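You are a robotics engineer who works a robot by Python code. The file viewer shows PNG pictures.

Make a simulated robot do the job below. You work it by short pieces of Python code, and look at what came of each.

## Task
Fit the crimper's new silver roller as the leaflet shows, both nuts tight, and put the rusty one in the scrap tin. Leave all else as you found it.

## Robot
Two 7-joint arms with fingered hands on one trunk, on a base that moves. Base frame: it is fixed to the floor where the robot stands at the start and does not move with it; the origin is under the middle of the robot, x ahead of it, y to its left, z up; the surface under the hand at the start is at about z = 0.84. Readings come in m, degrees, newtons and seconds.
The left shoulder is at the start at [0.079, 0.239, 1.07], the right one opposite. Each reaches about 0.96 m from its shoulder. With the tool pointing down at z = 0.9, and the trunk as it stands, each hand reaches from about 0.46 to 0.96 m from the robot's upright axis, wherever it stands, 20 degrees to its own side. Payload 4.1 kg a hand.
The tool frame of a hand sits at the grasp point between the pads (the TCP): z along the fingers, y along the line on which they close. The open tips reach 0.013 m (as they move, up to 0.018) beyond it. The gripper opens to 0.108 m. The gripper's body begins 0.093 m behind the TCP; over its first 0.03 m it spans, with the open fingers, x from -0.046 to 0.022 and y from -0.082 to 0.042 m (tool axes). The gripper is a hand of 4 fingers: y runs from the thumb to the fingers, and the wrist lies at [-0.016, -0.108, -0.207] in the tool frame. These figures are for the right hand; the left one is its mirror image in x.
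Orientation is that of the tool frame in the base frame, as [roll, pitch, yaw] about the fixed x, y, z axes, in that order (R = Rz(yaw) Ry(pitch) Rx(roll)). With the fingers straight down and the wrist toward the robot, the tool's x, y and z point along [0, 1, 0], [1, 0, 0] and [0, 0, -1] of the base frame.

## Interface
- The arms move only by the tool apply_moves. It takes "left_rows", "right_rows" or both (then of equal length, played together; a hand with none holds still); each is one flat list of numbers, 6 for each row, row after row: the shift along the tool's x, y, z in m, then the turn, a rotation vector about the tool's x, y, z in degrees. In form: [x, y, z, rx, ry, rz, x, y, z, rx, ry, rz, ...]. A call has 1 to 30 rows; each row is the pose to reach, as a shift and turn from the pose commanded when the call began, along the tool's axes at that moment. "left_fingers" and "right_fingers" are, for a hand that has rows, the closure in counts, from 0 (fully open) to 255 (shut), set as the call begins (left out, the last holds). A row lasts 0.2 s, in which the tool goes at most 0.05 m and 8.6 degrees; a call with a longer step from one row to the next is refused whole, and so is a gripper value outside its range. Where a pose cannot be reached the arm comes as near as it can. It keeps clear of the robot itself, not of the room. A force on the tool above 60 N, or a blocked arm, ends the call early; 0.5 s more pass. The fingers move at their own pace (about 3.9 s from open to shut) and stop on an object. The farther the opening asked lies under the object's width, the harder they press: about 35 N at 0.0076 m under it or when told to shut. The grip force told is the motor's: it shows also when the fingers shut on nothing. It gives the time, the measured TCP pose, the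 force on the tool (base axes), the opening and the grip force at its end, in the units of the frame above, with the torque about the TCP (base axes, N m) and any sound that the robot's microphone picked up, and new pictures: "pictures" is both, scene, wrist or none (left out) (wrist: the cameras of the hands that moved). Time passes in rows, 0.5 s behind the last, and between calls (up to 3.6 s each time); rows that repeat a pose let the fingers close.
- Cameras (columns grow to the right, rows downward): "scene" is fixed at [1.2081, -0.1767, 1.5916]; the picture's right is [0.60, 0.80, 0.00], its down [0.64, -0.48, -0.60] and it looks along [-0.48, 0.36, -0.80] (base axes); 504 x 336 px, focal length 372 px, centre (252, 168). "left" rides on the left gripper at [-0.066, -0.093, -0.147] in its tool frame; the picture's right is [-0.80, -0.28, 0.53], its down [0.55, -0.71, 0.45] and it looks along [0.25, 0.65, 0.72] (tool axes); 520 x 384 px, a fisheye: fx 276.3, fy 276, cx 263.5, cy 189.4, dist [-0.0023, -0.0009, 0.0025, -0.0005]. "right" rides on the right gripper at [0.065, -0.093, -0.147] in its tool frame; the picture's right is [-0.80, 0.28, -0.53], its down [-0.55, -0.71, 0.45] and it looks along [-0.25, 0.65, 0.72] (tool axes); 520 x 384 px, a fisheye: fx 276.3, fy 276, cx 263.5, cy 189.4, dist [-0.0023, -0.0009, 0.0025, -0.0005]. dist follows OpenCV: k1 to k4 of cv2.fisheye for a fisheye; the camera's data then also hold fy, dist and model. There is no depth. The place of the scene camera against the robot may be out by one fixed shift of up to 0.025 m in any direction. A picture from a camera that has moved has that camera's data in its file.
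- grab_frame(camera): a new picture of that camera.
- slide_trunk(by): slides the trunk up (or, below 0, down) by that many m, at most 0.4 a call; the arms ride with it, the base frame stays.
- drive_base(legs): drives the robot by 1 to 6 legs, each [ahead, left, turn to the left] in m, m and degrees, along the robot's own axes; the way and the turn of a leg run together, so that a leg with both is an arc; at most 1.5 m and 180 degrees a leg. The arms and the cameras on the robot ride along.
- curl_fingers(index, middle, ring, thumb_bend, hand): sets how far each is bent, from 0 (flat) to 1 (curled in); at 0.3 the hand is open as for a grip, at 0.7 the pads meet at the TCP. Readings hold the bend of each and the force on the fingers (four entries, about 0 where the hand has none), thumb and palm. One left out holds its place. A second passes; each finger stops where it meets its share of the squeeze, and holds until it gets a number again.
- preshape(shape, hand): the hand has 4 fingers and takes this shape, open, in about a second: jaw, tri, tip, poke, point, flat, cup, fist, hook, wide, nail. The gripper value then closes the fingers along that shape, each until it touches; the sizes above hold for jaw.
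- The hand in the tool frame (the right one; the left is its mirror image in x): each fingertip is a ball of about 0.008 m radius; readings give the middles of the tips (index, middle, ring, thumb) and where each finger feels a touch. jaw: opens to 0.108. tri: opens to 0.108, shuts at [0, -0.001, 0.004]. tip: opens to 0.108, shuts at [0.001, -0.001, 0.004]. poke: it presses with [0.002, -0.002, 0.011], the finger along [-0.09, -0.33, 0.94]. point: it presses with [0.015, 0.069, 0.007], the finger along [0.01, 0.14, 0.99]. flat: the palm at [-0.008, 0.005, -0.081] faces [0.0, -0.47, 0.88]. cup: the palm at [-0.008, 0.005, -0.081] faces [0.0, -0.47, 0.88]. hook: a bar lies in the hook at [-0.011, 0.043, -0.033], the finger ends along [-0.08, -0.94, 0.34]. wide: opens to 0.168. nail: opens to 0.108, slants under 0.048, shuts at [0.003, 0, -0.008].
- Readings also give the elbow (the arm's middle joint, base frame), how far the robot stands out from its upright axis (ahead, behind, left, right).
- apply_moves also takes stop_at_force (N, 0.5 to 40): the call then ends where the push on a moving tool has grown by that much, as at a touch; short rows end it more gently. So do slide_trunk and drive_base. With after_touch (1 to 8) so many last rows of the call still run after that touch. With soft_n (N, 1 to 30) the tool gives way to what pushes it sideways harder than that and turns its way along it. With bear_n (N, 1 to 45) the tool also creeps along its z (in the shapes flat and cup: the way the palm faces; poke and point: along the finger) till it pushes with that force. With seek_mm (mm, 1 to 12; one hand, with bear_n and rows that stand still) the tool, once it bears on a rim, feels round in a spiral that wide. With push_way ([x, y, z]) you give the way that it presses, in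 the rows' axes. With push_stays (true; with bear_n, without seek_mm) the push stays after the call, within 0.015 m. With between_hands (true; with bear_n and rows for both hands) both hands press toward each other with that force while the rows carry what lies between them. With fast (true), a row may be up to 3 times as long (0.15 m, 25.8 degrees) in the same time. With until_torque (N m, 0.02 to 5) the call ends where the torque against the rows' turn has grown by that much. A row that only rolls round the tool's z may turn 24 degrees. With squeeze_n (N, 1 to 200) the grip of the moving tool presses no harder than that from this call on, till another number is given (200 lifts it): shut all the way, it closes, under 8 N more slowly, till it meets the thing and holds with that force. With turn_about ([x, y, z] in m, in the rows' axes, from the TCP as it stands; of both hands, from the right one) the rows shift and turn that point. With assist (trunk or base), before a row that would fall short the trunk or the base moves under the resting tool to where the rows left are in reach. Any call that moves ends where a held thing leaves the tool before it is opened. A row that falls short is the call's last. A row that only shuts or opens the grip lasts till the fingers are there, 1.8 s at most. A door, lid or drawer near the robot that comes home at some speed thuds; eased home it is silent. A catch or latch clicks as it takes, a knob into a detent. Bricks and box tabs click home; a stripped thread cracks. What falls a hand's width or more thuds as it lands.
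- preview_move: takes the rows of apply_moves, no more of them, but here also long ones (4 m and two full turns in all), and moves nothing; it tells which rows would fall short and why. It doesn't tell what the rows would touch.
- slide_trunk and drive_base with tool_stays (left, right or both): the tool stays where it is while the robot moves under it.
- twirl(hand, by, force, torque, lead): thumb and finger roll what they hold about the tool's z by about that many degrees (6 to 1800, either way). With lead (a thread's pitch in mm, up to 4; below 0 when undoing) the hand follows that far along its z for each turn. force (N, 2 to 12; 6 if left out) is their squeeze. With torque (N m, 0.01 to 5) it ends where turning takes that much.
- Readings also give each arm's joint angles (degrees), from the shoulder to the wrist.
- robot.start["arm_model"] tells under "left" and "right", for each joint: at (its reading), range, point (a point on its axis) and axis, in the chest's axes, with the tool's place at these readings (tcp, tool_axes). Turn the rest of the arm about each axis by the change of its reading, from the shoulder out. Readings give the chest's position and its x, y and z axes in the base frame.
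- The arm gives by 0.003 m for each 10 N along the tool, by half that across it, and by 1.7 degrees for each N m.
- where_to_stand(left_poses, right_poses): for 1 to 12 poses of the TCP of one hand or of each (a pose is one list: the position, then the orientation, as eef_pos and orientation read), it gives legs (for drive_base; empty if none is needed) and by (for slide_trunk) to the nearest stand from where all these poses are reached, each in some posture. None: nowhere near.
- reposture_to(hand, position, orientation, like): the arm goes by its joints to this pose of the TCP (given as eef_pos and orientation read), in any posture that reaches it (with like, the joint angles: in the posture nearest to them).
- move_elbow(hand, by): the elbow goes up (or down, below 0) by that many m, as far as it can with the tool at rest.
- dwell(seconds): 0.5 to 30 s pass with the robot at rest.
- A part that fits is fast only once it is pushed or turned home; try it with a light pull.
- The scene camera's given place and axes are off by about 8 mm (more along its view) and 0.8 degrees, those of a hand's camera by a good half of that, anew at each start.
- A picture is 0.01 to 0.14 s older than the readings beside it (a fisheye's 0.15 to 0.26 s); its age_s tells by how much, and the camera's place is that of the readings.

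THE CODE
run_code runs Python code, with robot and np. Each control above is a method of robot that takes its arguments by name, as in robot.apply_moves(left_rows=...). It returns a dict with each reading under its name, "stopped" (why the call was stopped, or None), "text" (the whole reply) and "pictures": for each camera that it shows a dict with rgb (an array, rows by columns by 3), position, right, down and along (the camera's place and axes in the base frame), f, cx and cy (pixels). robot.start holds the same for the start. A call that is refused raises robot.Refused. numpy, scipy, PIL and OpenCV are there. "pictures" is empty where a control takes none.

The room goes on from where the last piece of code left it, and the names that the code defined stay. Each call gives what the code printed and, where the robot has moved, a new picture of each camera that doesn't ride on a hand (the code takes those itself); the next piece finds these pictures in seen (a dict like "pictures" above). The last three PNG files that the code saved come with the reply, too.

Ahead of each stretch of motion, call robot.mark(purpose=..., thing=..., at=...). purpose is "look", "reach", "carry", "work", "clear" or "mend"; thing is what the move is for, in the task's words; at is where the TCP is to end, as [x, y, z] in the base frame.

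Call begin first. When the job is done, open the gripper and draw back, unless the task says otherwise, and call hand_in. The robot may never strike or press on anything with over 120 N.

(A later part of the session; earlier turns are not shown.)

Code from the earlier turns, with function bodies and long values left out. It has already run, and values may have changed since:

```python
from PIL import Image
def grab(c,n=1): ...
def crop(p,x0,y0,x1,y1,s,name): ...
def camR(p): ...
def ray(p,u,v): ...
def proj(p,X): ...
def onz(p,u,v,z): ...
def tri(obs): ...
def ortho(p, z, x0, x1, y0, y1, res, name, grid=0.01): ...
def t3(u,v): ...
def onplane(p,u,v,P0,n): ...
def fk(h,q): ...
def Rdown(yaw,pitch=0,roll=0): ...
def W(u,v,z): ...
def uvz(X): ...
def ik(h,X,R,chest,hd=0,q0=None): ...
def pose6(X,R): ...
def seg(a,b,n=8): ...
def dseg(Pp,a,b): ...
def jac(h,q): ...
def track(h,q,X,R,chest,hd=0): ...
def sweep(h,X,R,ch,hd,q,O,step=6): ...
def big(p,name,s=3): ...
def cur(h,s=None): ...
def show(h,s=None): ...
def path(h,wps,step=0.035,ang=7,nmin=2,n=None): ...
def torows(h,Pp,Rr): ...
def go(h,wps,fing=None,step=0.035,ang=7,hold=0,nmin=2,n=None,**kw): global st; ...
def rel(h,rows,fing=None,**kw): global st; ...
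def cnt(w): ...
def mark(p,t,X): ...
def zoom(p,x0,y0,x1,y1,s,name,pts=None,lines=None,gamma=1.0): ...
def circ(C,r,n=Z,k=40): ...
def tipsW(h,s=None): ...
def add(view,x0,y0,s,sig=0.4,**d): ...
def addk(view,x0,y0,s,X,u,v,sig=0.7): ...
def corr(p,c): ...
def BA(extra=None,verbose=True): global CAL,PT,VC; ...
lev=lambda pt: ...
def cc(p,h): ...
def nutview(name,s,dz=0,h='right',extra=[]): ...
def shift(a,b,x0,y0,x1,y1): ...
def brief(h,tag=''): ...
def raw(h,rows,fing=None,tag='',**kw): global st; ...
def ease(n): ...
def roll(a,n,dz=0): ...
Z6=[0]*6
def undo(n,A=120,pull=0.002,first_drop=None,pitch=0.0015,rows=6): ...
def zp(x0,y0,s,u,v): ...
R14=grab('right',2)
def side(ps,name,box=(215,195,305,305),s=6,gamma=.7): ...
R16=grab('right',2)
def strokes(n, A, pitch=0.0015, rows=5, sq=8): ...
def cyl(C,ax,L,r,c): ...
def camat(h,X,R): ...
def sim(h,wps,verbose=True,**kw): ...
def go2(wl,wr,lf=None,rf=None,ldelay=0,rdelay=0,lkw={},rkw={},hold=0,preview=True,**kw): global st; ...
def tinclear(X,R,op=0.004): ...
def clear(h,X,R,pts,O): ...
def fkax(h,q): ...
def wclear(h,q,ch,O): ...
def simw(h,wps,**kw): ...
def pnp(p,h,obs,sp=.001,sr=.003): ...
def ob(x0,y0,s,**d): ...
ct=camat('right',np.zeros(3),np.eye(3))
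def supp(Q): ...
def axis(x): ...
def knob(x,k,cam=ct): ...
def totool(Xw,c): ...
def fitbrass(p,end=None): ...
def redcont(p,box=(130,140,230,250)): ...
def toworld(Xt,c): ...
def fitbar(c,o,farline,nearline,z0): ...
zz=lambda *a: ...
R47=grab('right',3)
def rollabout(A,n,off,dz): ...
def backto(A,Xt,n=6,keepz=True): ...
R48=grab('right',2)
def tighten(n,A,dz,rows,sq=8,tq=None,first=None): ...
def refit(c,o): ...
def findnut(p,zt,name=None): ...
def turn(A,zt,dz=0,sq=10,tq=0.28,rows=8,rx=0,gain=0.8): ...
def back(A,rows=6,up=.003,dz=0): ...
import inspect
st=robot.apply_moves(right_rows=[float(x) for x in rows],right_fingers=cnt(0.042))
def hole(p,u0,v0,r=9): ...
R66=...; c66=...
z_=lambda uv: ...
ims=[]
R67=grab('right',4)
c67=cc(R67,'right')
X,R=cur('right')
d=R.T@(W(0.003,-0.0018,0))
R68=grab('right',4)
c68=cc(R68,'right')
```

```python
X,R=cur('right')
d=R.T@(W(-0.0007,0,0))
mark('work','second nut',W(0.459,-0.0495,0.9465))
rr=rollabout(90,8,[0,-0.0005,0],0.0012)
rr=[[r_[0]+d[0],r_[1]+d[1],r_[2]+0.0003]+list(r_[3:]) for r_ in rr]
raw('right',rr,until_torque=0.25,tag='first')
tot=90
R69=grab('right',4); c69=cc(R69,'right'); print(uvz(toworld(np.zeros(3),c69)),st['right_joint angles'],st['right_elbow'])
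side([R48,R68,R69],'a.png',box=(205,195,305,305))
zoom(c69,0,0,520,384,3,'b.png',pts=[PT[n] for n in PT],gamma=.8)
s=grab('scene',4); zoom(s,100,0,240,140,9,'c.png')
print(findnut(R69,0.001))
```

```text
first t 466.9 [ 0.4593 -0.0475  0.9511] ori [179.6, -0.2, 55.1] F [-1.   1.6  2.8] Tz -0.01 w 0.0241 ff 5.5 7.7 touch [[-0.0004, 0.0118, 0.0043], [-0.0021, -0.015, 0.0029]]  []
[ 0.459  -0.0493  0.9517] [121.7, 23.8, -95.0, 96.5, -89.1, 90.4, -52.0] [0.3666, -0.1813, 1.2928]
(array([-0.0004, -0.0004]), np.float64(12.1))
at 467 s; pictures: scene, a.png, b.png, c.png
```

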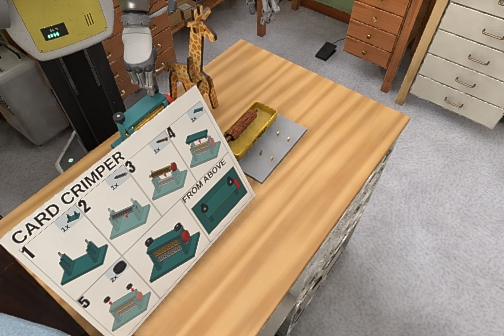

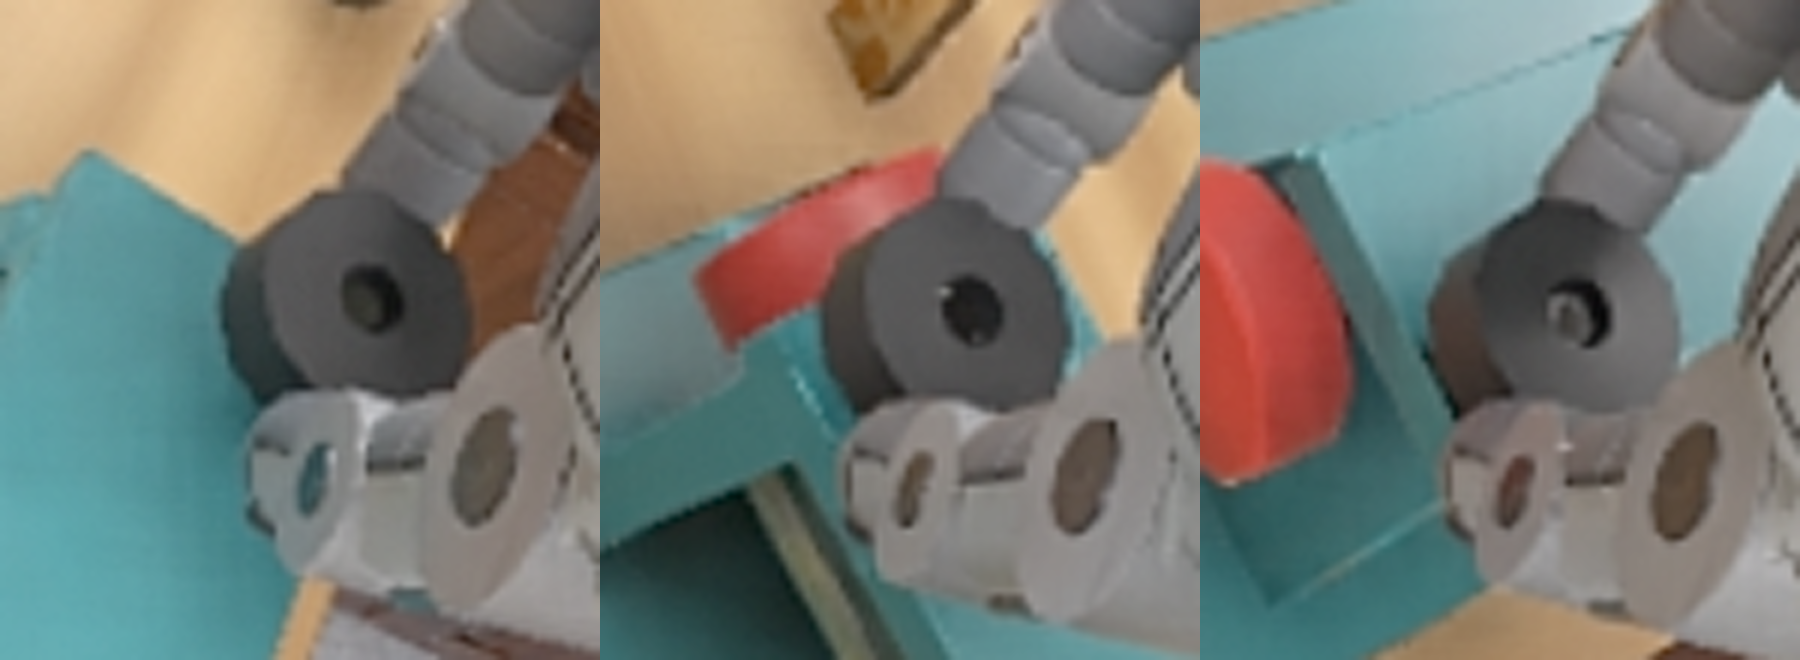

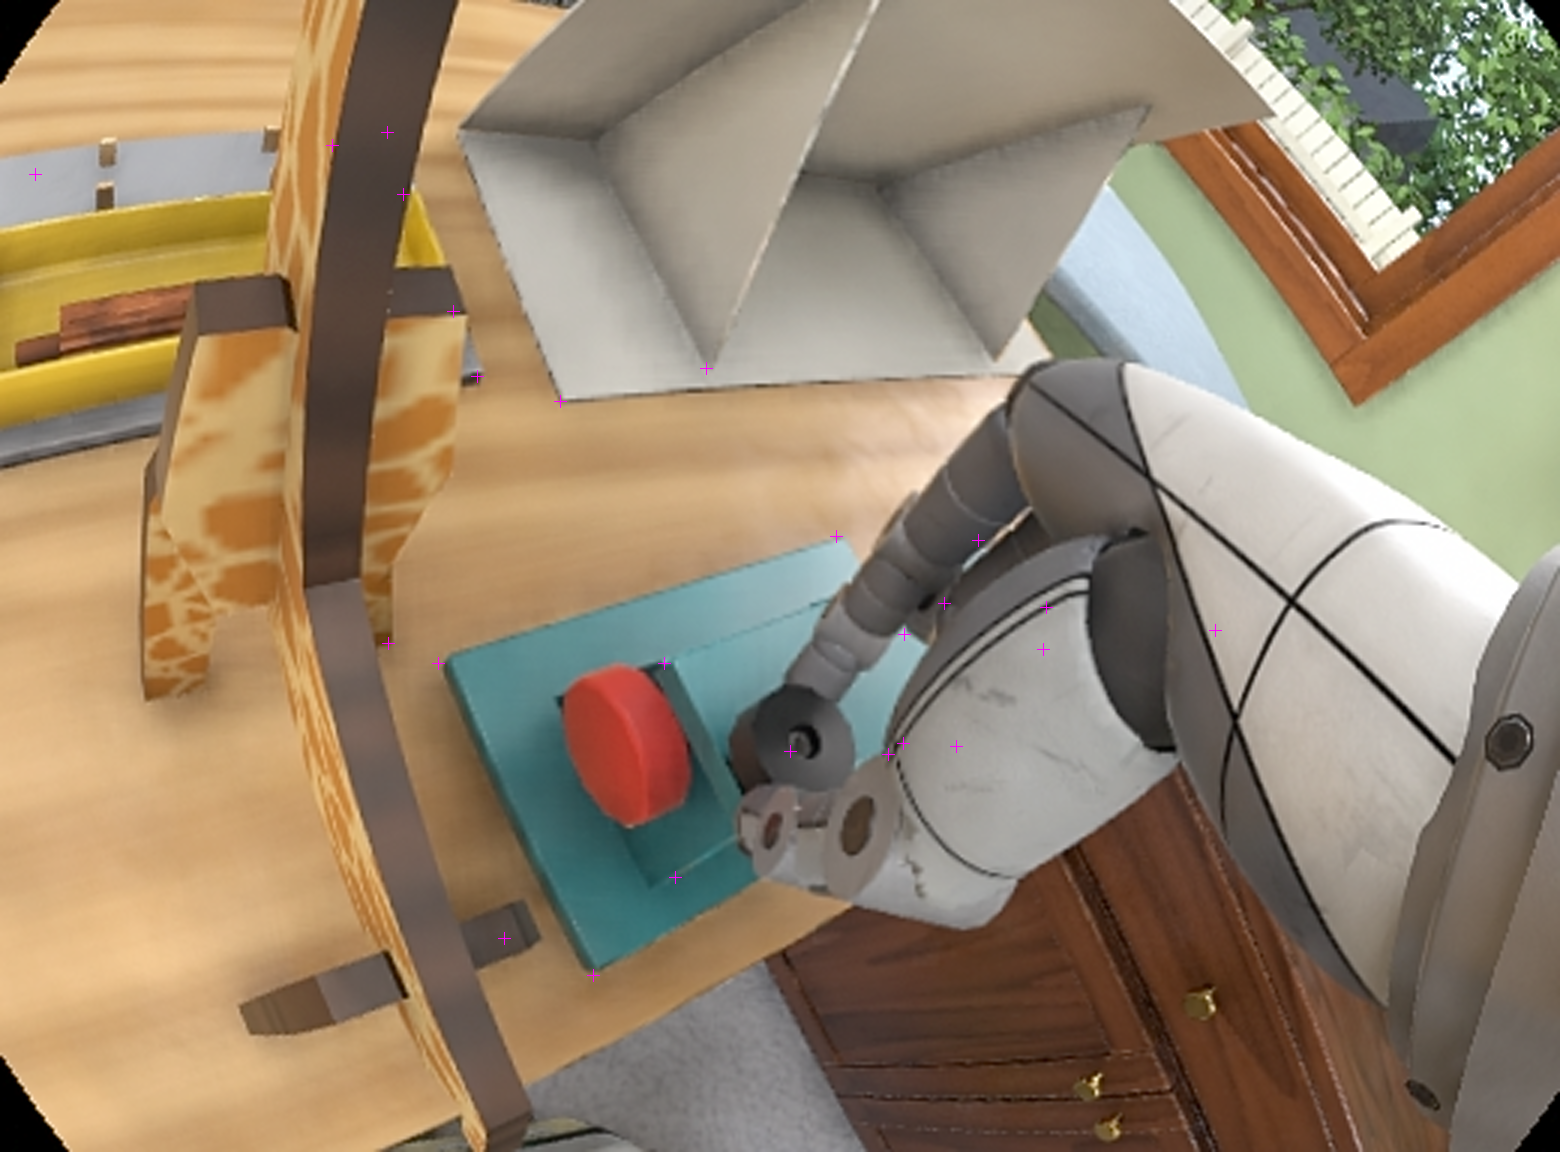

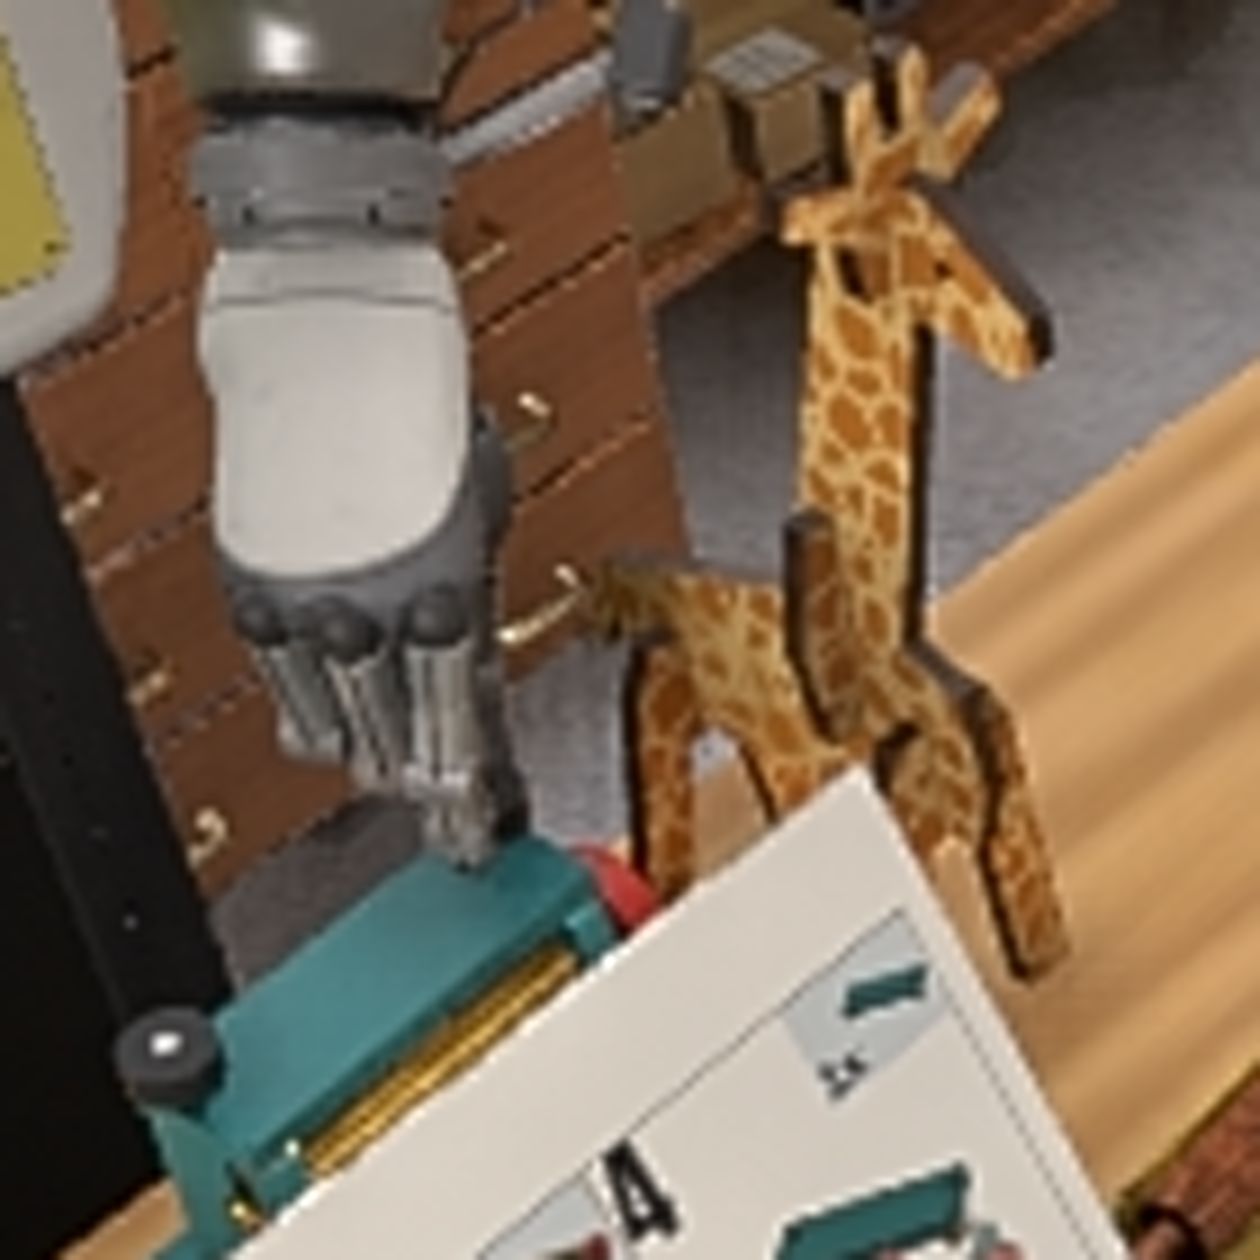

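```python
raw('right',[Z6]+[[0,0,-0.0005*e,0,0,-90*e] for e in ease(5)]+[[0,0,-0.0005,0,0,-90]]*2,fing=cnt(0.04),tag='back')
R70=grab('right',4); c70=cc(R70,'right'); print(uvz(toworld(np.zeros(3),c70)),st['right_joint angles'],st['right_elbow'])
print(findnut(R70,0.001,'b.png'))
side([R68,R70],'a.png',box=(205,195,305,305),s=8)
h=hole(R70,267,246.5); print(h,onz(ct,*h,0.001))
```

```text
back t 469.5 [ 0.4598 -0.0484  0.9508] ori [180.0, 0.6, 145.1] F [-0.1  1.   0.2] Tz -0.03 w 0.0415 ff 0.0 0.1 touch []  []
[ 0.4589 -0.0489  0.9508] [107.0, 45.3, -88.1, 107.4, -91.4, 45.7, -144.5] [0.3787, -0.3464, 1.2425]
(array([0.001 , 0.0006]), np.float64(29.0))
(np.float64(266.68715146420067), np.float64(244.20955583578538)) [0.0006 0.0011 0.001 ]
at 470 s; pictures: scene, b.png, a.png
```

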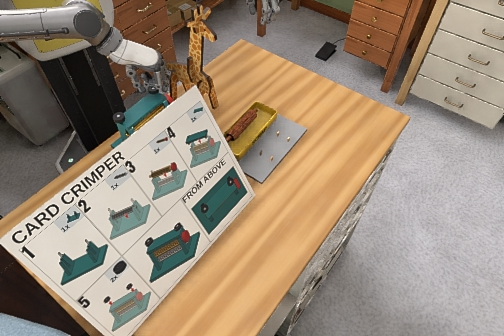

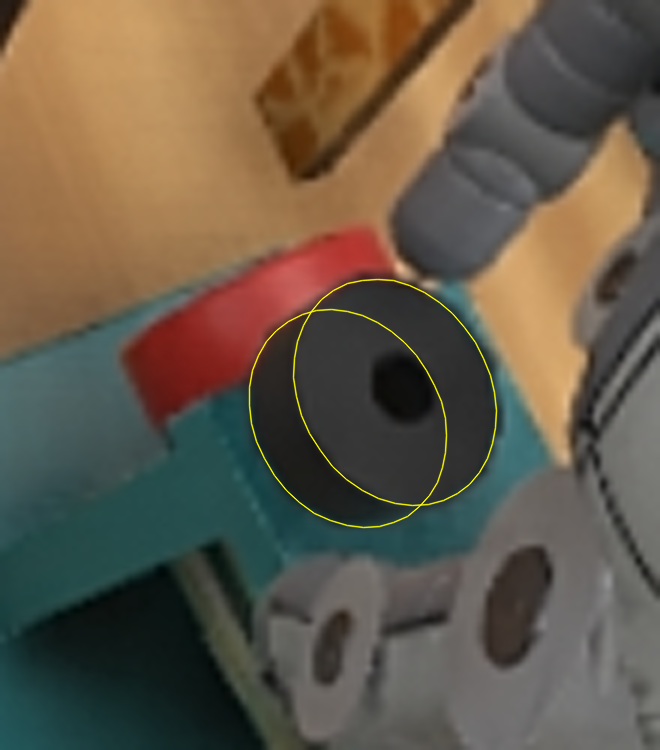

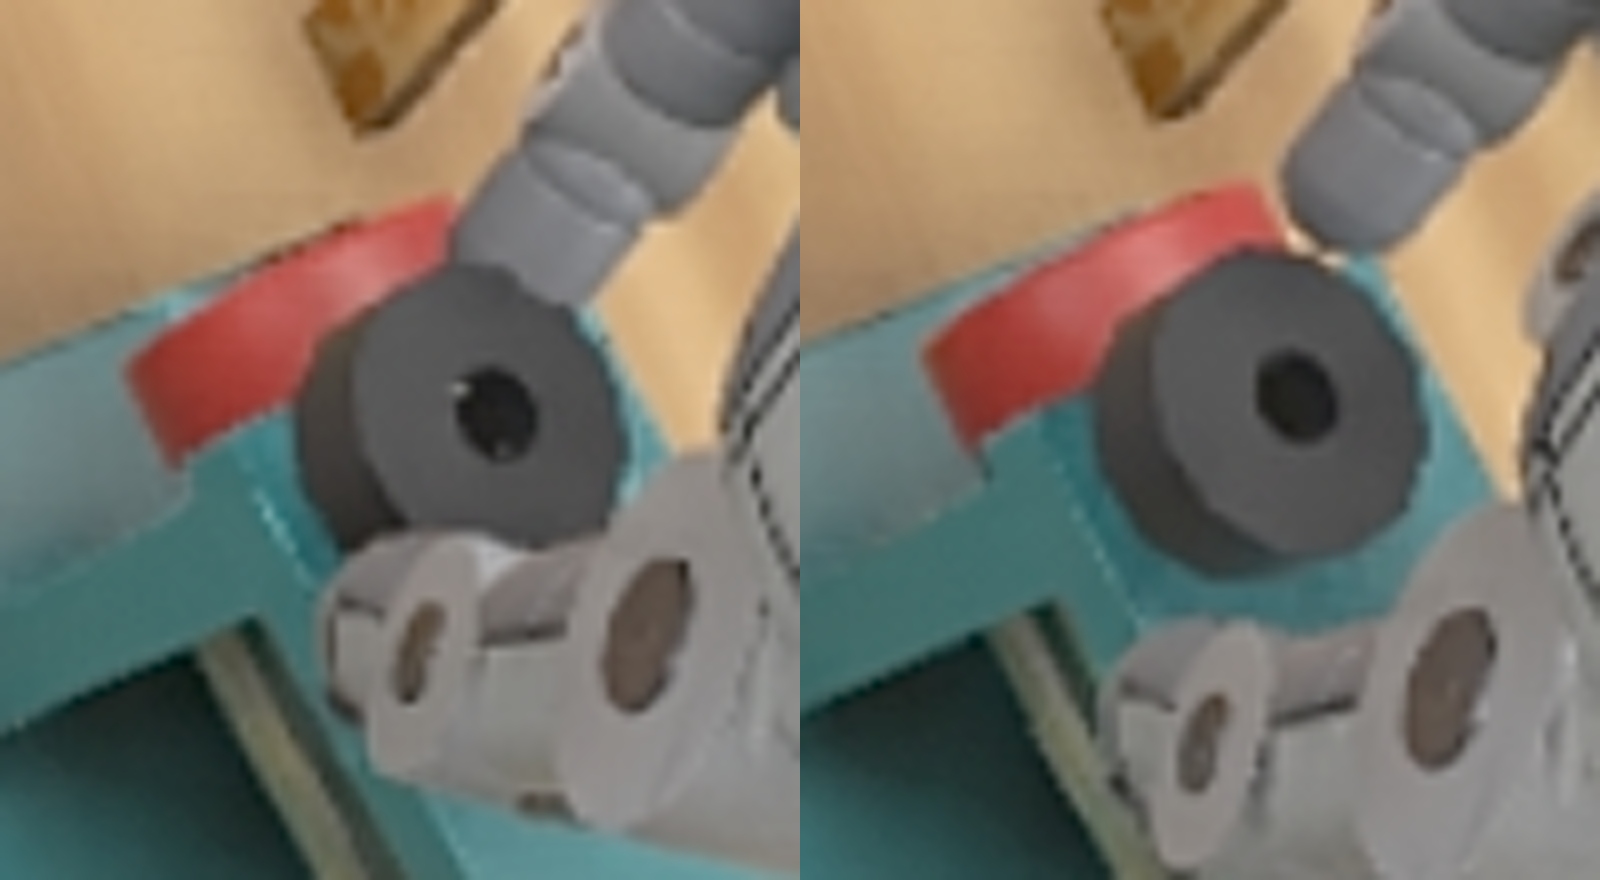

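```python
PICS=[]
def ztop(): return max(0.9515-tot/360*0.0015,0.9458)
def stroke(sq=8,tq=0.25,dz=0.0004,rows=5,A=90):
    global tot
    p=grab('right',3); zc=toworld(np.zeros(3),cc(p,'right'))[2]; PICS.append(p)
    y0=st['right_orientation'][2]
    res=turn(A,zc-ztop(),dz=dz,sq=sq,tq=tq,rows=rows,gain=0.7)
    if res!='lost': tot+=y0-st['right_orientation'][2]
    print('  total',round(tot),'z at start',round(zc,4),'ztop',round(ztop(),4))
    return res
def rewind(dz=0,up=0.0):
    A=st['right_orientation'][2]-145.0
    if up>0: rr=[Z6]+[[0,0,-up,0,0,A*e] for e in ease(5)]+[[0,0,dz,0,0,A]]*2
    else: rr=[Z6]+[[0,0,dz*e,0,0,A*e] for e in ease(5)]+[[0,0,dz,0,0,A]]
    raw('right',rr,fing=cnt(0.04),tag='back'); print('  elbow',st['right_elbow'][2],st['right_joint angles'])
    return st['stopped'] or np.linalg.norm(st['right_wrist_force'])>4
print(np.diff(np.r_[0,ease(5)])*90)
ENDS=[R69]
for i in range(3):
    if stroke(dz=0.0006): break
    ENDS.append(grab('right',3))
    if rewind(dz=-0.0004): break
R71=grab('right',3)
side([R69]+ENDS[-2:],'a.png',box=(205,195,305,305)); side([R70,PICS[-1],R71],'b.png',box=(205,195,305,305))
```

```text
[14.544 19.728 21.456 19.728 14.544]
  nut off [0.0016 0.0008] 27.7
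turn t 471.8 [ 0.4593 -0.0473  0.9491] ori [179.9, 0.1, 55.2] F [ 0.7  0.4 -0.2] Tz 0.02 w 0.0253 ff 6.6 5.8 touch [[0.0, 0.0143, 0.0034], [0.0, -0.0133, 0.0031]]  []
  total 180 z at start 0.9508 ztop 0.9508
back t 474.5 [ 0.4593 -0.0472  0.949 ] ori [-179.9, 0.5, 144.8] F [ 0.2  0.5 -0.2] Tz 0.01 w 0.0412 ff 0.0 0.0 touch []  []
  elbow 1.2407 [107.3, 45.1, -88.3, 107.3, -91.4, 45.7, -143.8]
  nut off [0.0006 0.0008] 27.8
turn t 477.8 [ 0.4594 -0.0482  0.9504] ori [179.7, -0.4, 54.8] F [-0.3 -1.7  0.3] Tz 0.02 w 0.023 ff 7.6 6.9 touch [[-0.0008, 0.0138, 0.0038], [0.0, -0.0137, 0.0033]]  []
  total 270 z at start 0.9507 ztop 0.9504
back t 480.6 [ 0.4596 -0.0473  0.9497] ori [-179.8, 0.7, 145.2] F [0.5 0.4 0.2] Tz -0.01 w 0.0391 ff 0.0 0.0 touch []  []
  elbow 1.2468 [107.9, 44.9, -89.0, 107.2, -90.9, 45.2, -144.2]
  nut off [-0.0002  0.0004] 26.6
turn t 483.7 [ 0.4611 -0.047   0.9496] ori [179.4, 0.2, 55.0] F [ 1.3 -4.6  0.2] Tz 0.03 w 0.0213 ff 9.1 6.4 touch [[-0.0005, 0.0126, 0.0052], [0.0002, -0.0151, 0.0034]]  []
  total 360 z at start 0.9502 ztop 0.95
back t 486.4 [ 0.4598 -0.0468  0.9496] ori [-180.0, 0.5, 145.0] F [ 0.7  0.3 -0.8] Tz 0.02 w 0.0429 ff 0.0 0.0 touch []  []
  elbow 1.2474 [108.1, 44.9, -89.4, 107.3, -91.0, 44.8, -144.0]
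at 486 s; pictures: scene, a.png, b.png
```

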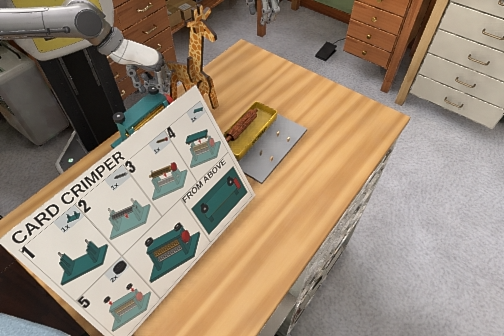

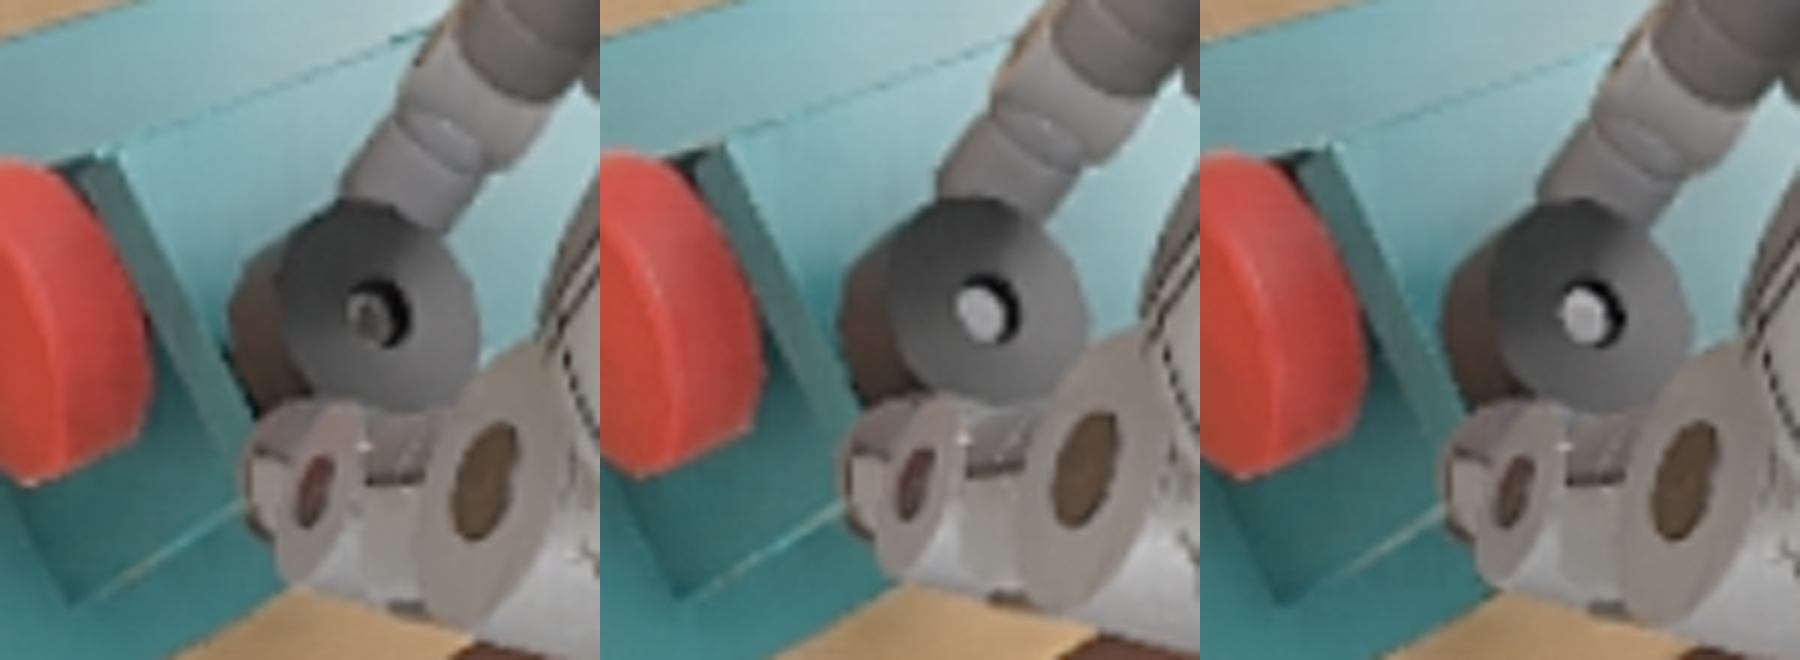

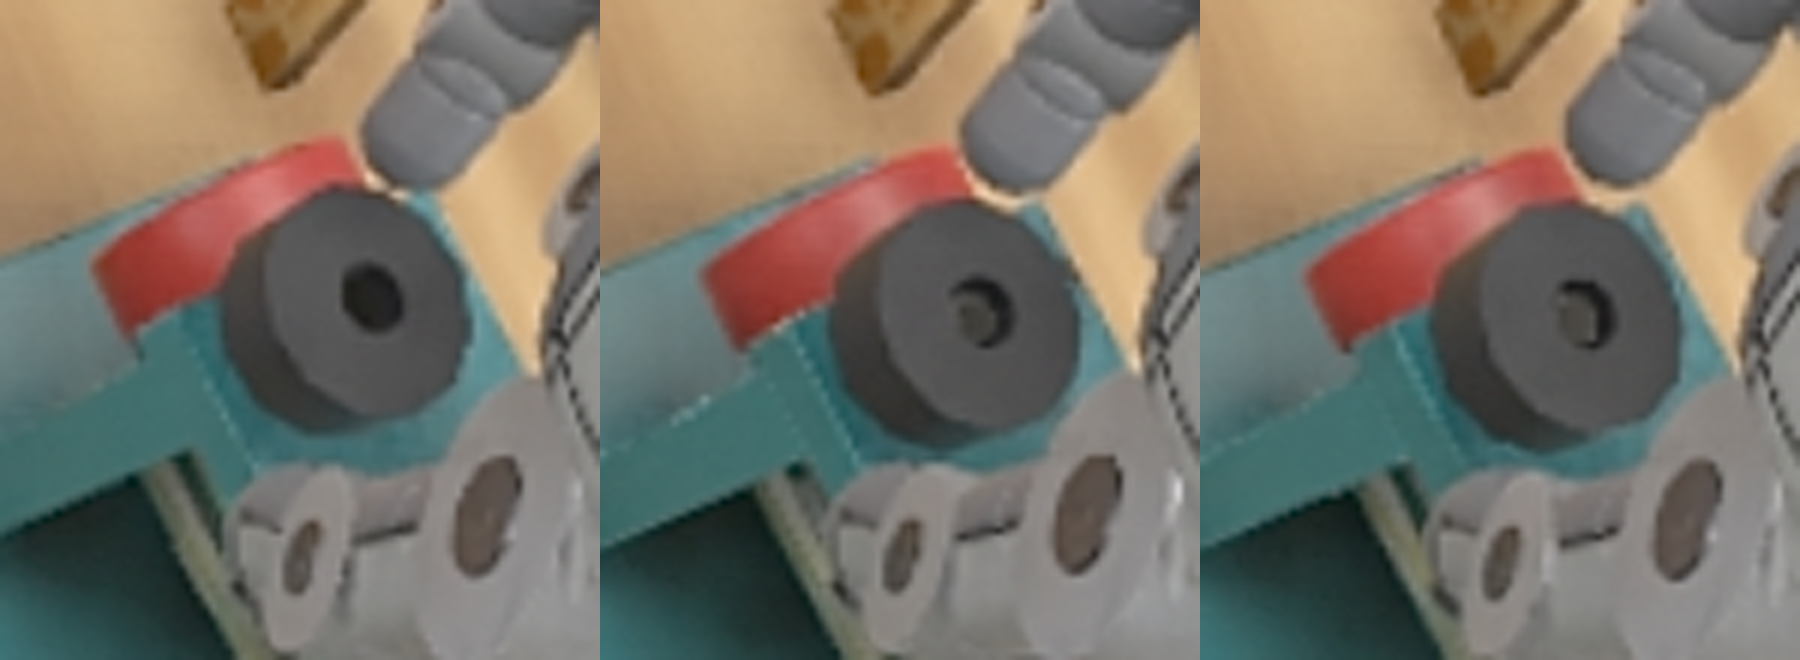

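```python
REF=np.array([0.0005,-0.0005])
for i in range(5):
    if stroke(dz=0.0004): break
    ENDS.append(grab('right',3))
    if rewind(dz=0): break
R72=grab('right',3)
side(ENDS[-3:],'a.png',box=(205,195,305,305)); side([R71,PICS[-1],R72],'b.png',box=(205,195,305,305))
```

```text
nut off [-0.0013  0.0003] 27.6
turn t 490.1 [ 0.4604 -0.0495  0.9481] ori [179.7, 0.0, 55.0] F [-0.4 -2.6  0.1] Tz 0.04 w 0.0245 ff 7.2 5.3 touch [[-0.0013, 0.0129, 0.0038], [-0.0004, -0.0152, 0.0031]]  []
  total 450 z at start 0.9508 ztop 0.9496
back t 492.9 [ 0.4595 -0.0467  0.949 ] ori [-179.9, 0.7, 145.2] F [0.6 0.9 1.2] Tz -0.02 w 0.0404 ff 0.0 0.0 touch []  []
  elbow 1.248 [108.3, 45.0, -89.6, 107.1, -90.6, 44.7, -144.6]
  nut off [ 0.0005 -0.0009] 30.1
turn t 496.2 [ 0.4608 -0.048   0.9494] ori [179.6, -0.2, 55.2] F [ 0.5 -2.6  0.6] Tz 0.02 w 0.0227 ff 8.7 6.9 touch [[-0.0015, 0.0125, 0.0039], [0.0002, -0.0149, 0.0028]]  []
  total 540 z at start 0.9498 ztop 0.9492
back t 499.0 [ 0.4608 -0.0482  0.949 ] ori [180.0, 0.6, 144.9] F [-0.4  0.6 -0.3] Tz 0.04 w 0.04 ff 0.0 0.0 touch []  []
  elbow 1.2533 [109.0, 45.0, -90.6, 107.3, -90.6, 43.7, -143.9]
  nut off [ 0.0001 -0.0001] 27.4
turn t 502.1 [ 0.4583 -0.0481  0.9483] ori [179.8, 0.0, 54.8] F [-0.1 -3.9  0.4] Tz 0.05 w 0.0228 ff 7.9 6.5 touch [[0.0002, 0.0131, 0.0041], [-0.0001, -0.0148, 0.0031]]  []
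  total 630 z at start 0.9486 ztop 0.9489
back t 505.0 [ 0.4589 -0.0472  0.9488] ori [-180.0, 0.3, 145.0] F [0.5 0.2 0. ] Tz 0.01 w 0.0419 ff 0.1 0.0 touch []  []
  elbow 1.2489 [108.6, 45.1, -90.4, 107.4, -90.5, 43.8, -144.0]
  nut off [-0.0007  0.0007] 27.9
turn t 508.5 [ 0.4593 -0.0472  0.9481] ori [179.8, 0.2, 55.1] F [-1.3 -0.8  0.2] Tz 0.04 w 0.0252 ff 7.2 6.9 touch [[-0.0011, 0.0128, 0.004], [0.0005, -0.0143, 0.0038]]  []
  total 720 z at start 0.9492 ztop 0.9485
back t 511.3 [ 0.4594 -0.0479  0.9482] ori [-180.0, 0.5, 144.8] F [0.1 0.4 0.1] Tz 0.0 w 0.0403 ff 0.1 0.0 touch []  []
  elbow 1.2508 [109.2, 45.0, -91.2, 107.3, -90.7, 43.1, -143.5]
  nut off [ 0.0001 -0.0005] 29.4
turn t 514.6 [ 0.4598 -0.05    0.9483] ori [179.6, 0.1, 55.0] F [-2.  -2.9 -0.3] Tz 0.03 w 0.0211 ff 6.9 6.8 touch [[-0.0003, 0.0121, 0.0049], [-0.0003, -0.015, 0.0029]]  []
  total 810 z at start 0.9486 ztop 0.9481
back t 517.9 [ 0.4602 -0.0467  0.9474] ori [-179.9, 0.3, 145.1] F [-0.3  0.3  0.5] Tz 0.01 w 0.0414 ff 0.1 0.0 touch []  []
  elbow 1.2511 [108.8, 45.0, -90.7, 107.2, -90.3, 43.5, -144.2]
at 518 s; pictures: scene, a.png, b.png
```

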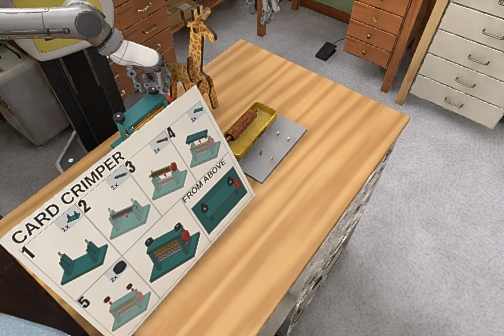

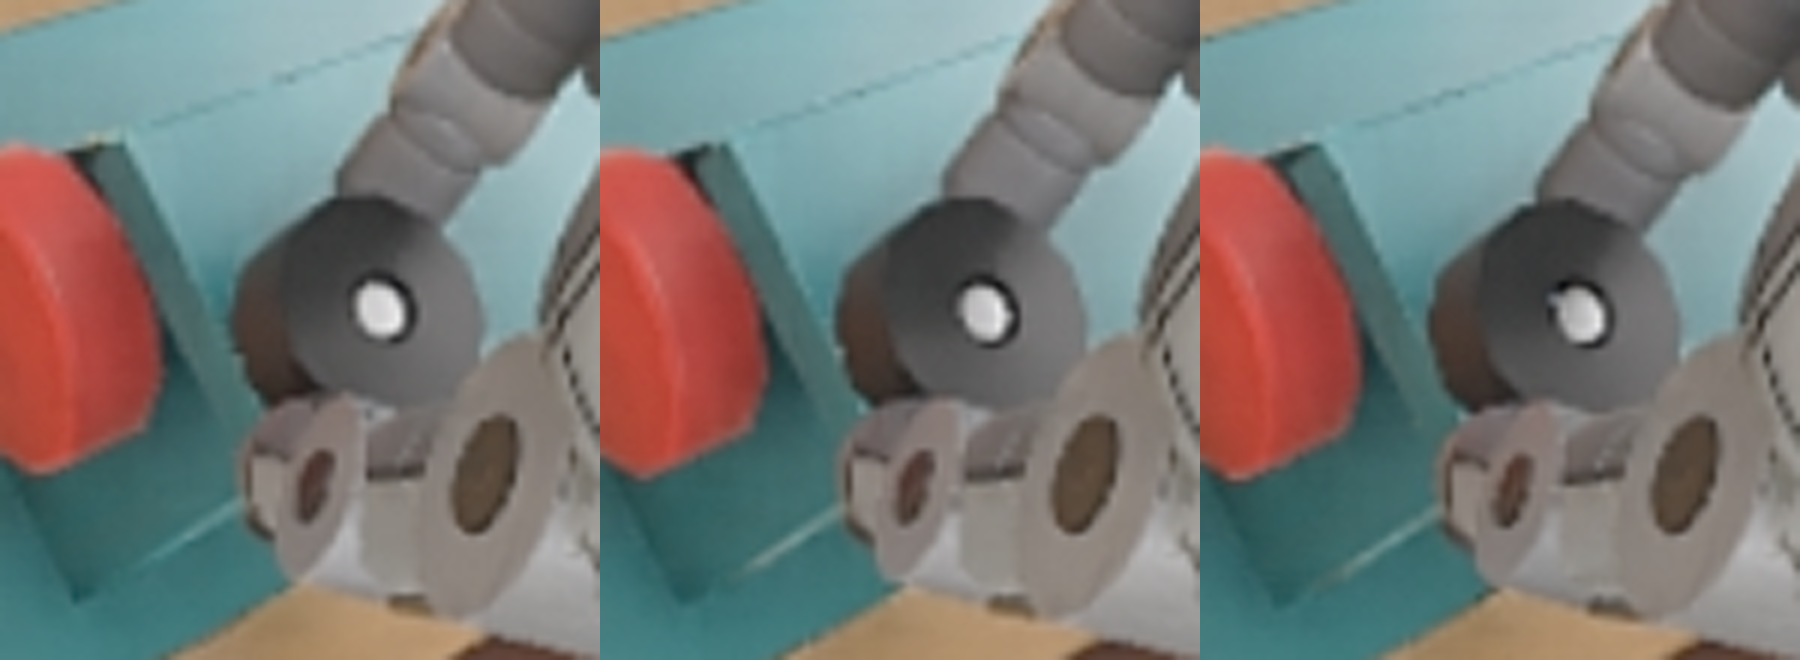

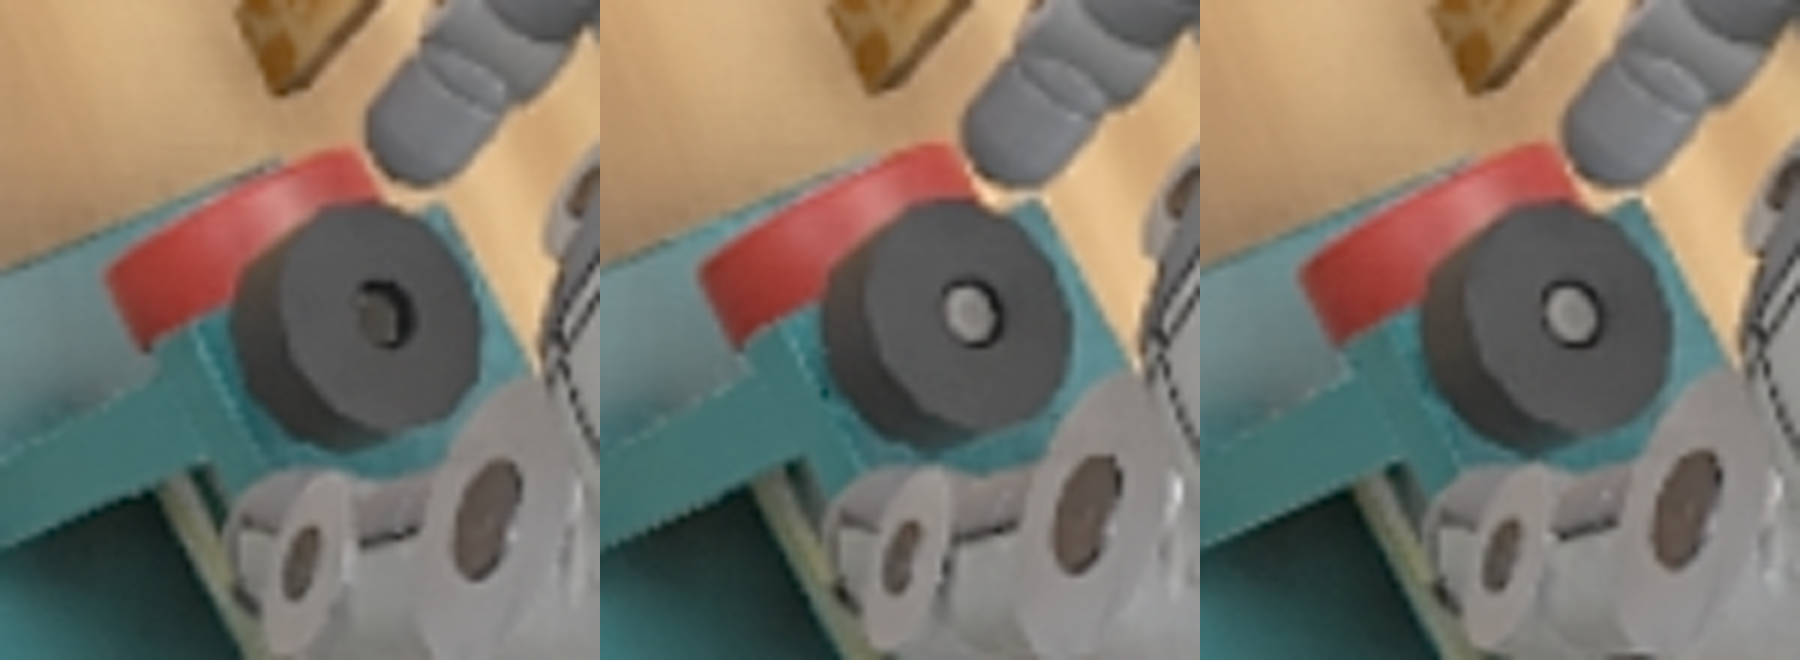

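```python
REF=np.array([0.0007,-0.0003])
for i in range(4):
    if stroke(dz=0.0003,sq=10,tq=0.2): break
    ENDS.append(grab('right',3))
    if rewind(dz=0,up=0.001): break
R73=grab('right',3)
side(ENDS[-2:]+[R14],'a.png',box=(205,195,305,305)); side([R72,R73,R16],'b.png',box=(205,195,305,305))
```

```text
nut off [ 0.0003 -0.0013] 26.6
turn t 521.6 [ 0.4594 -0.0493  0.9467] ori [179.7, -0.1, 55.1] F [-0.  -1.6 -1.2] Tz 0.03 w 0.0212 ff 10.2 9.0 touch [[-0.0002, 0.0133, 0.0047], [0.0005, -0.0159, 0.0031]]  []
  total 900 z at start 0.9477 ztop 0.9478
back t 524.5 [ 0.4586 -0.047   0.9478] ori [-179.6, 0.3, 145.0] F [0.1 0.2 0. ] Tz -0.02 w 0.0401 ff 0.0 0.0 touch []  []
  elbow 1.2544 [109.2, 44.9, -91.5, 107.2, -89.8, 43.0, -144.3]
  nut off [-0.0005  0.0001] 26.9
turn t 527.6 [ 0.4591 -0.0487  0.9467] ori [180.0, 0.0, 54.9] F [ 0.6 -1.7 -0.4] Tz 0.05 w 0.0204 ff 10.7 9.1 touch [[-0.0006, 0.0124, 0.0053], [-0.0001, -0.0144, 0.0026]]  []
  total 990 z at start 0.9472 ztop 0.9474
back t 530.5 [ 0.4595 -0.0479  0.9471] ori [-179.7, 0.4, 144.8] F [ 0.1 -0.2 -1. ] Tz -0.03 w 0.0381 ff 0.0 0.0 touch []  []
  elbow 1.2562 [110.3, 45.0, -92.6, 107.3, -89.4, 42.1, -144.0]
  nut off [-0.0003  0.0007] 27.4
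turn t 533.6 [ 0.4597 -0.048   0.9478] ori [179.7, 0.2, 55.2] F [-0.2 -3.   0.1] Tz 0.02 w 0.0217 ff 11.2 8.0 touch [[0.0006, 0.0129, 0.005], [-0.0006, -0.015, 0.0022]]  []
  total 1080 z at start 0.9481 ztop 0.947
back t 536.6 [ 0.4601 -0.0478  0.9466] ori [-179.8, 0.3, 144.7] F [-0.7 -0.1  0. ] Tz -0.02 w 0.0403 ff 0.0 0.0 touch []  []
  elbow 1.2552 [109.6, 44.9, -92.0, 107.3, -90.1, 42.7, -143.7]
  nut off [-0.0011  0.0001] 25.1
turn t 539.9 [ 0.46   -0.0496  0.9467] ori [179.6, -0.2, 54.6] F [-1.1 -0.4  1.1] Tz 0.05 w 0.0217 ff 11.2 9.1 touch [[-0.0005, 0.0138, 0.0058], [-0.0003, -0.0146, 0.003]]  []
  total 1170 z at start 0.9472 ztop 0.9466
back t 543.0 [ 0.4599 -0.0477  0.9466] ori [-179.9, 0.5, 145.3] F [0.6 0.3 0.2] Tz 0.0 w 0.0398 ff 0.0 0.0 touch []  []
  elbow 1.2563 [110.0, 45.1, -92.5, 107.2, -89.4, 42.0, -144.8]
at 543 s; pictures: scene, a.png, b.png
```

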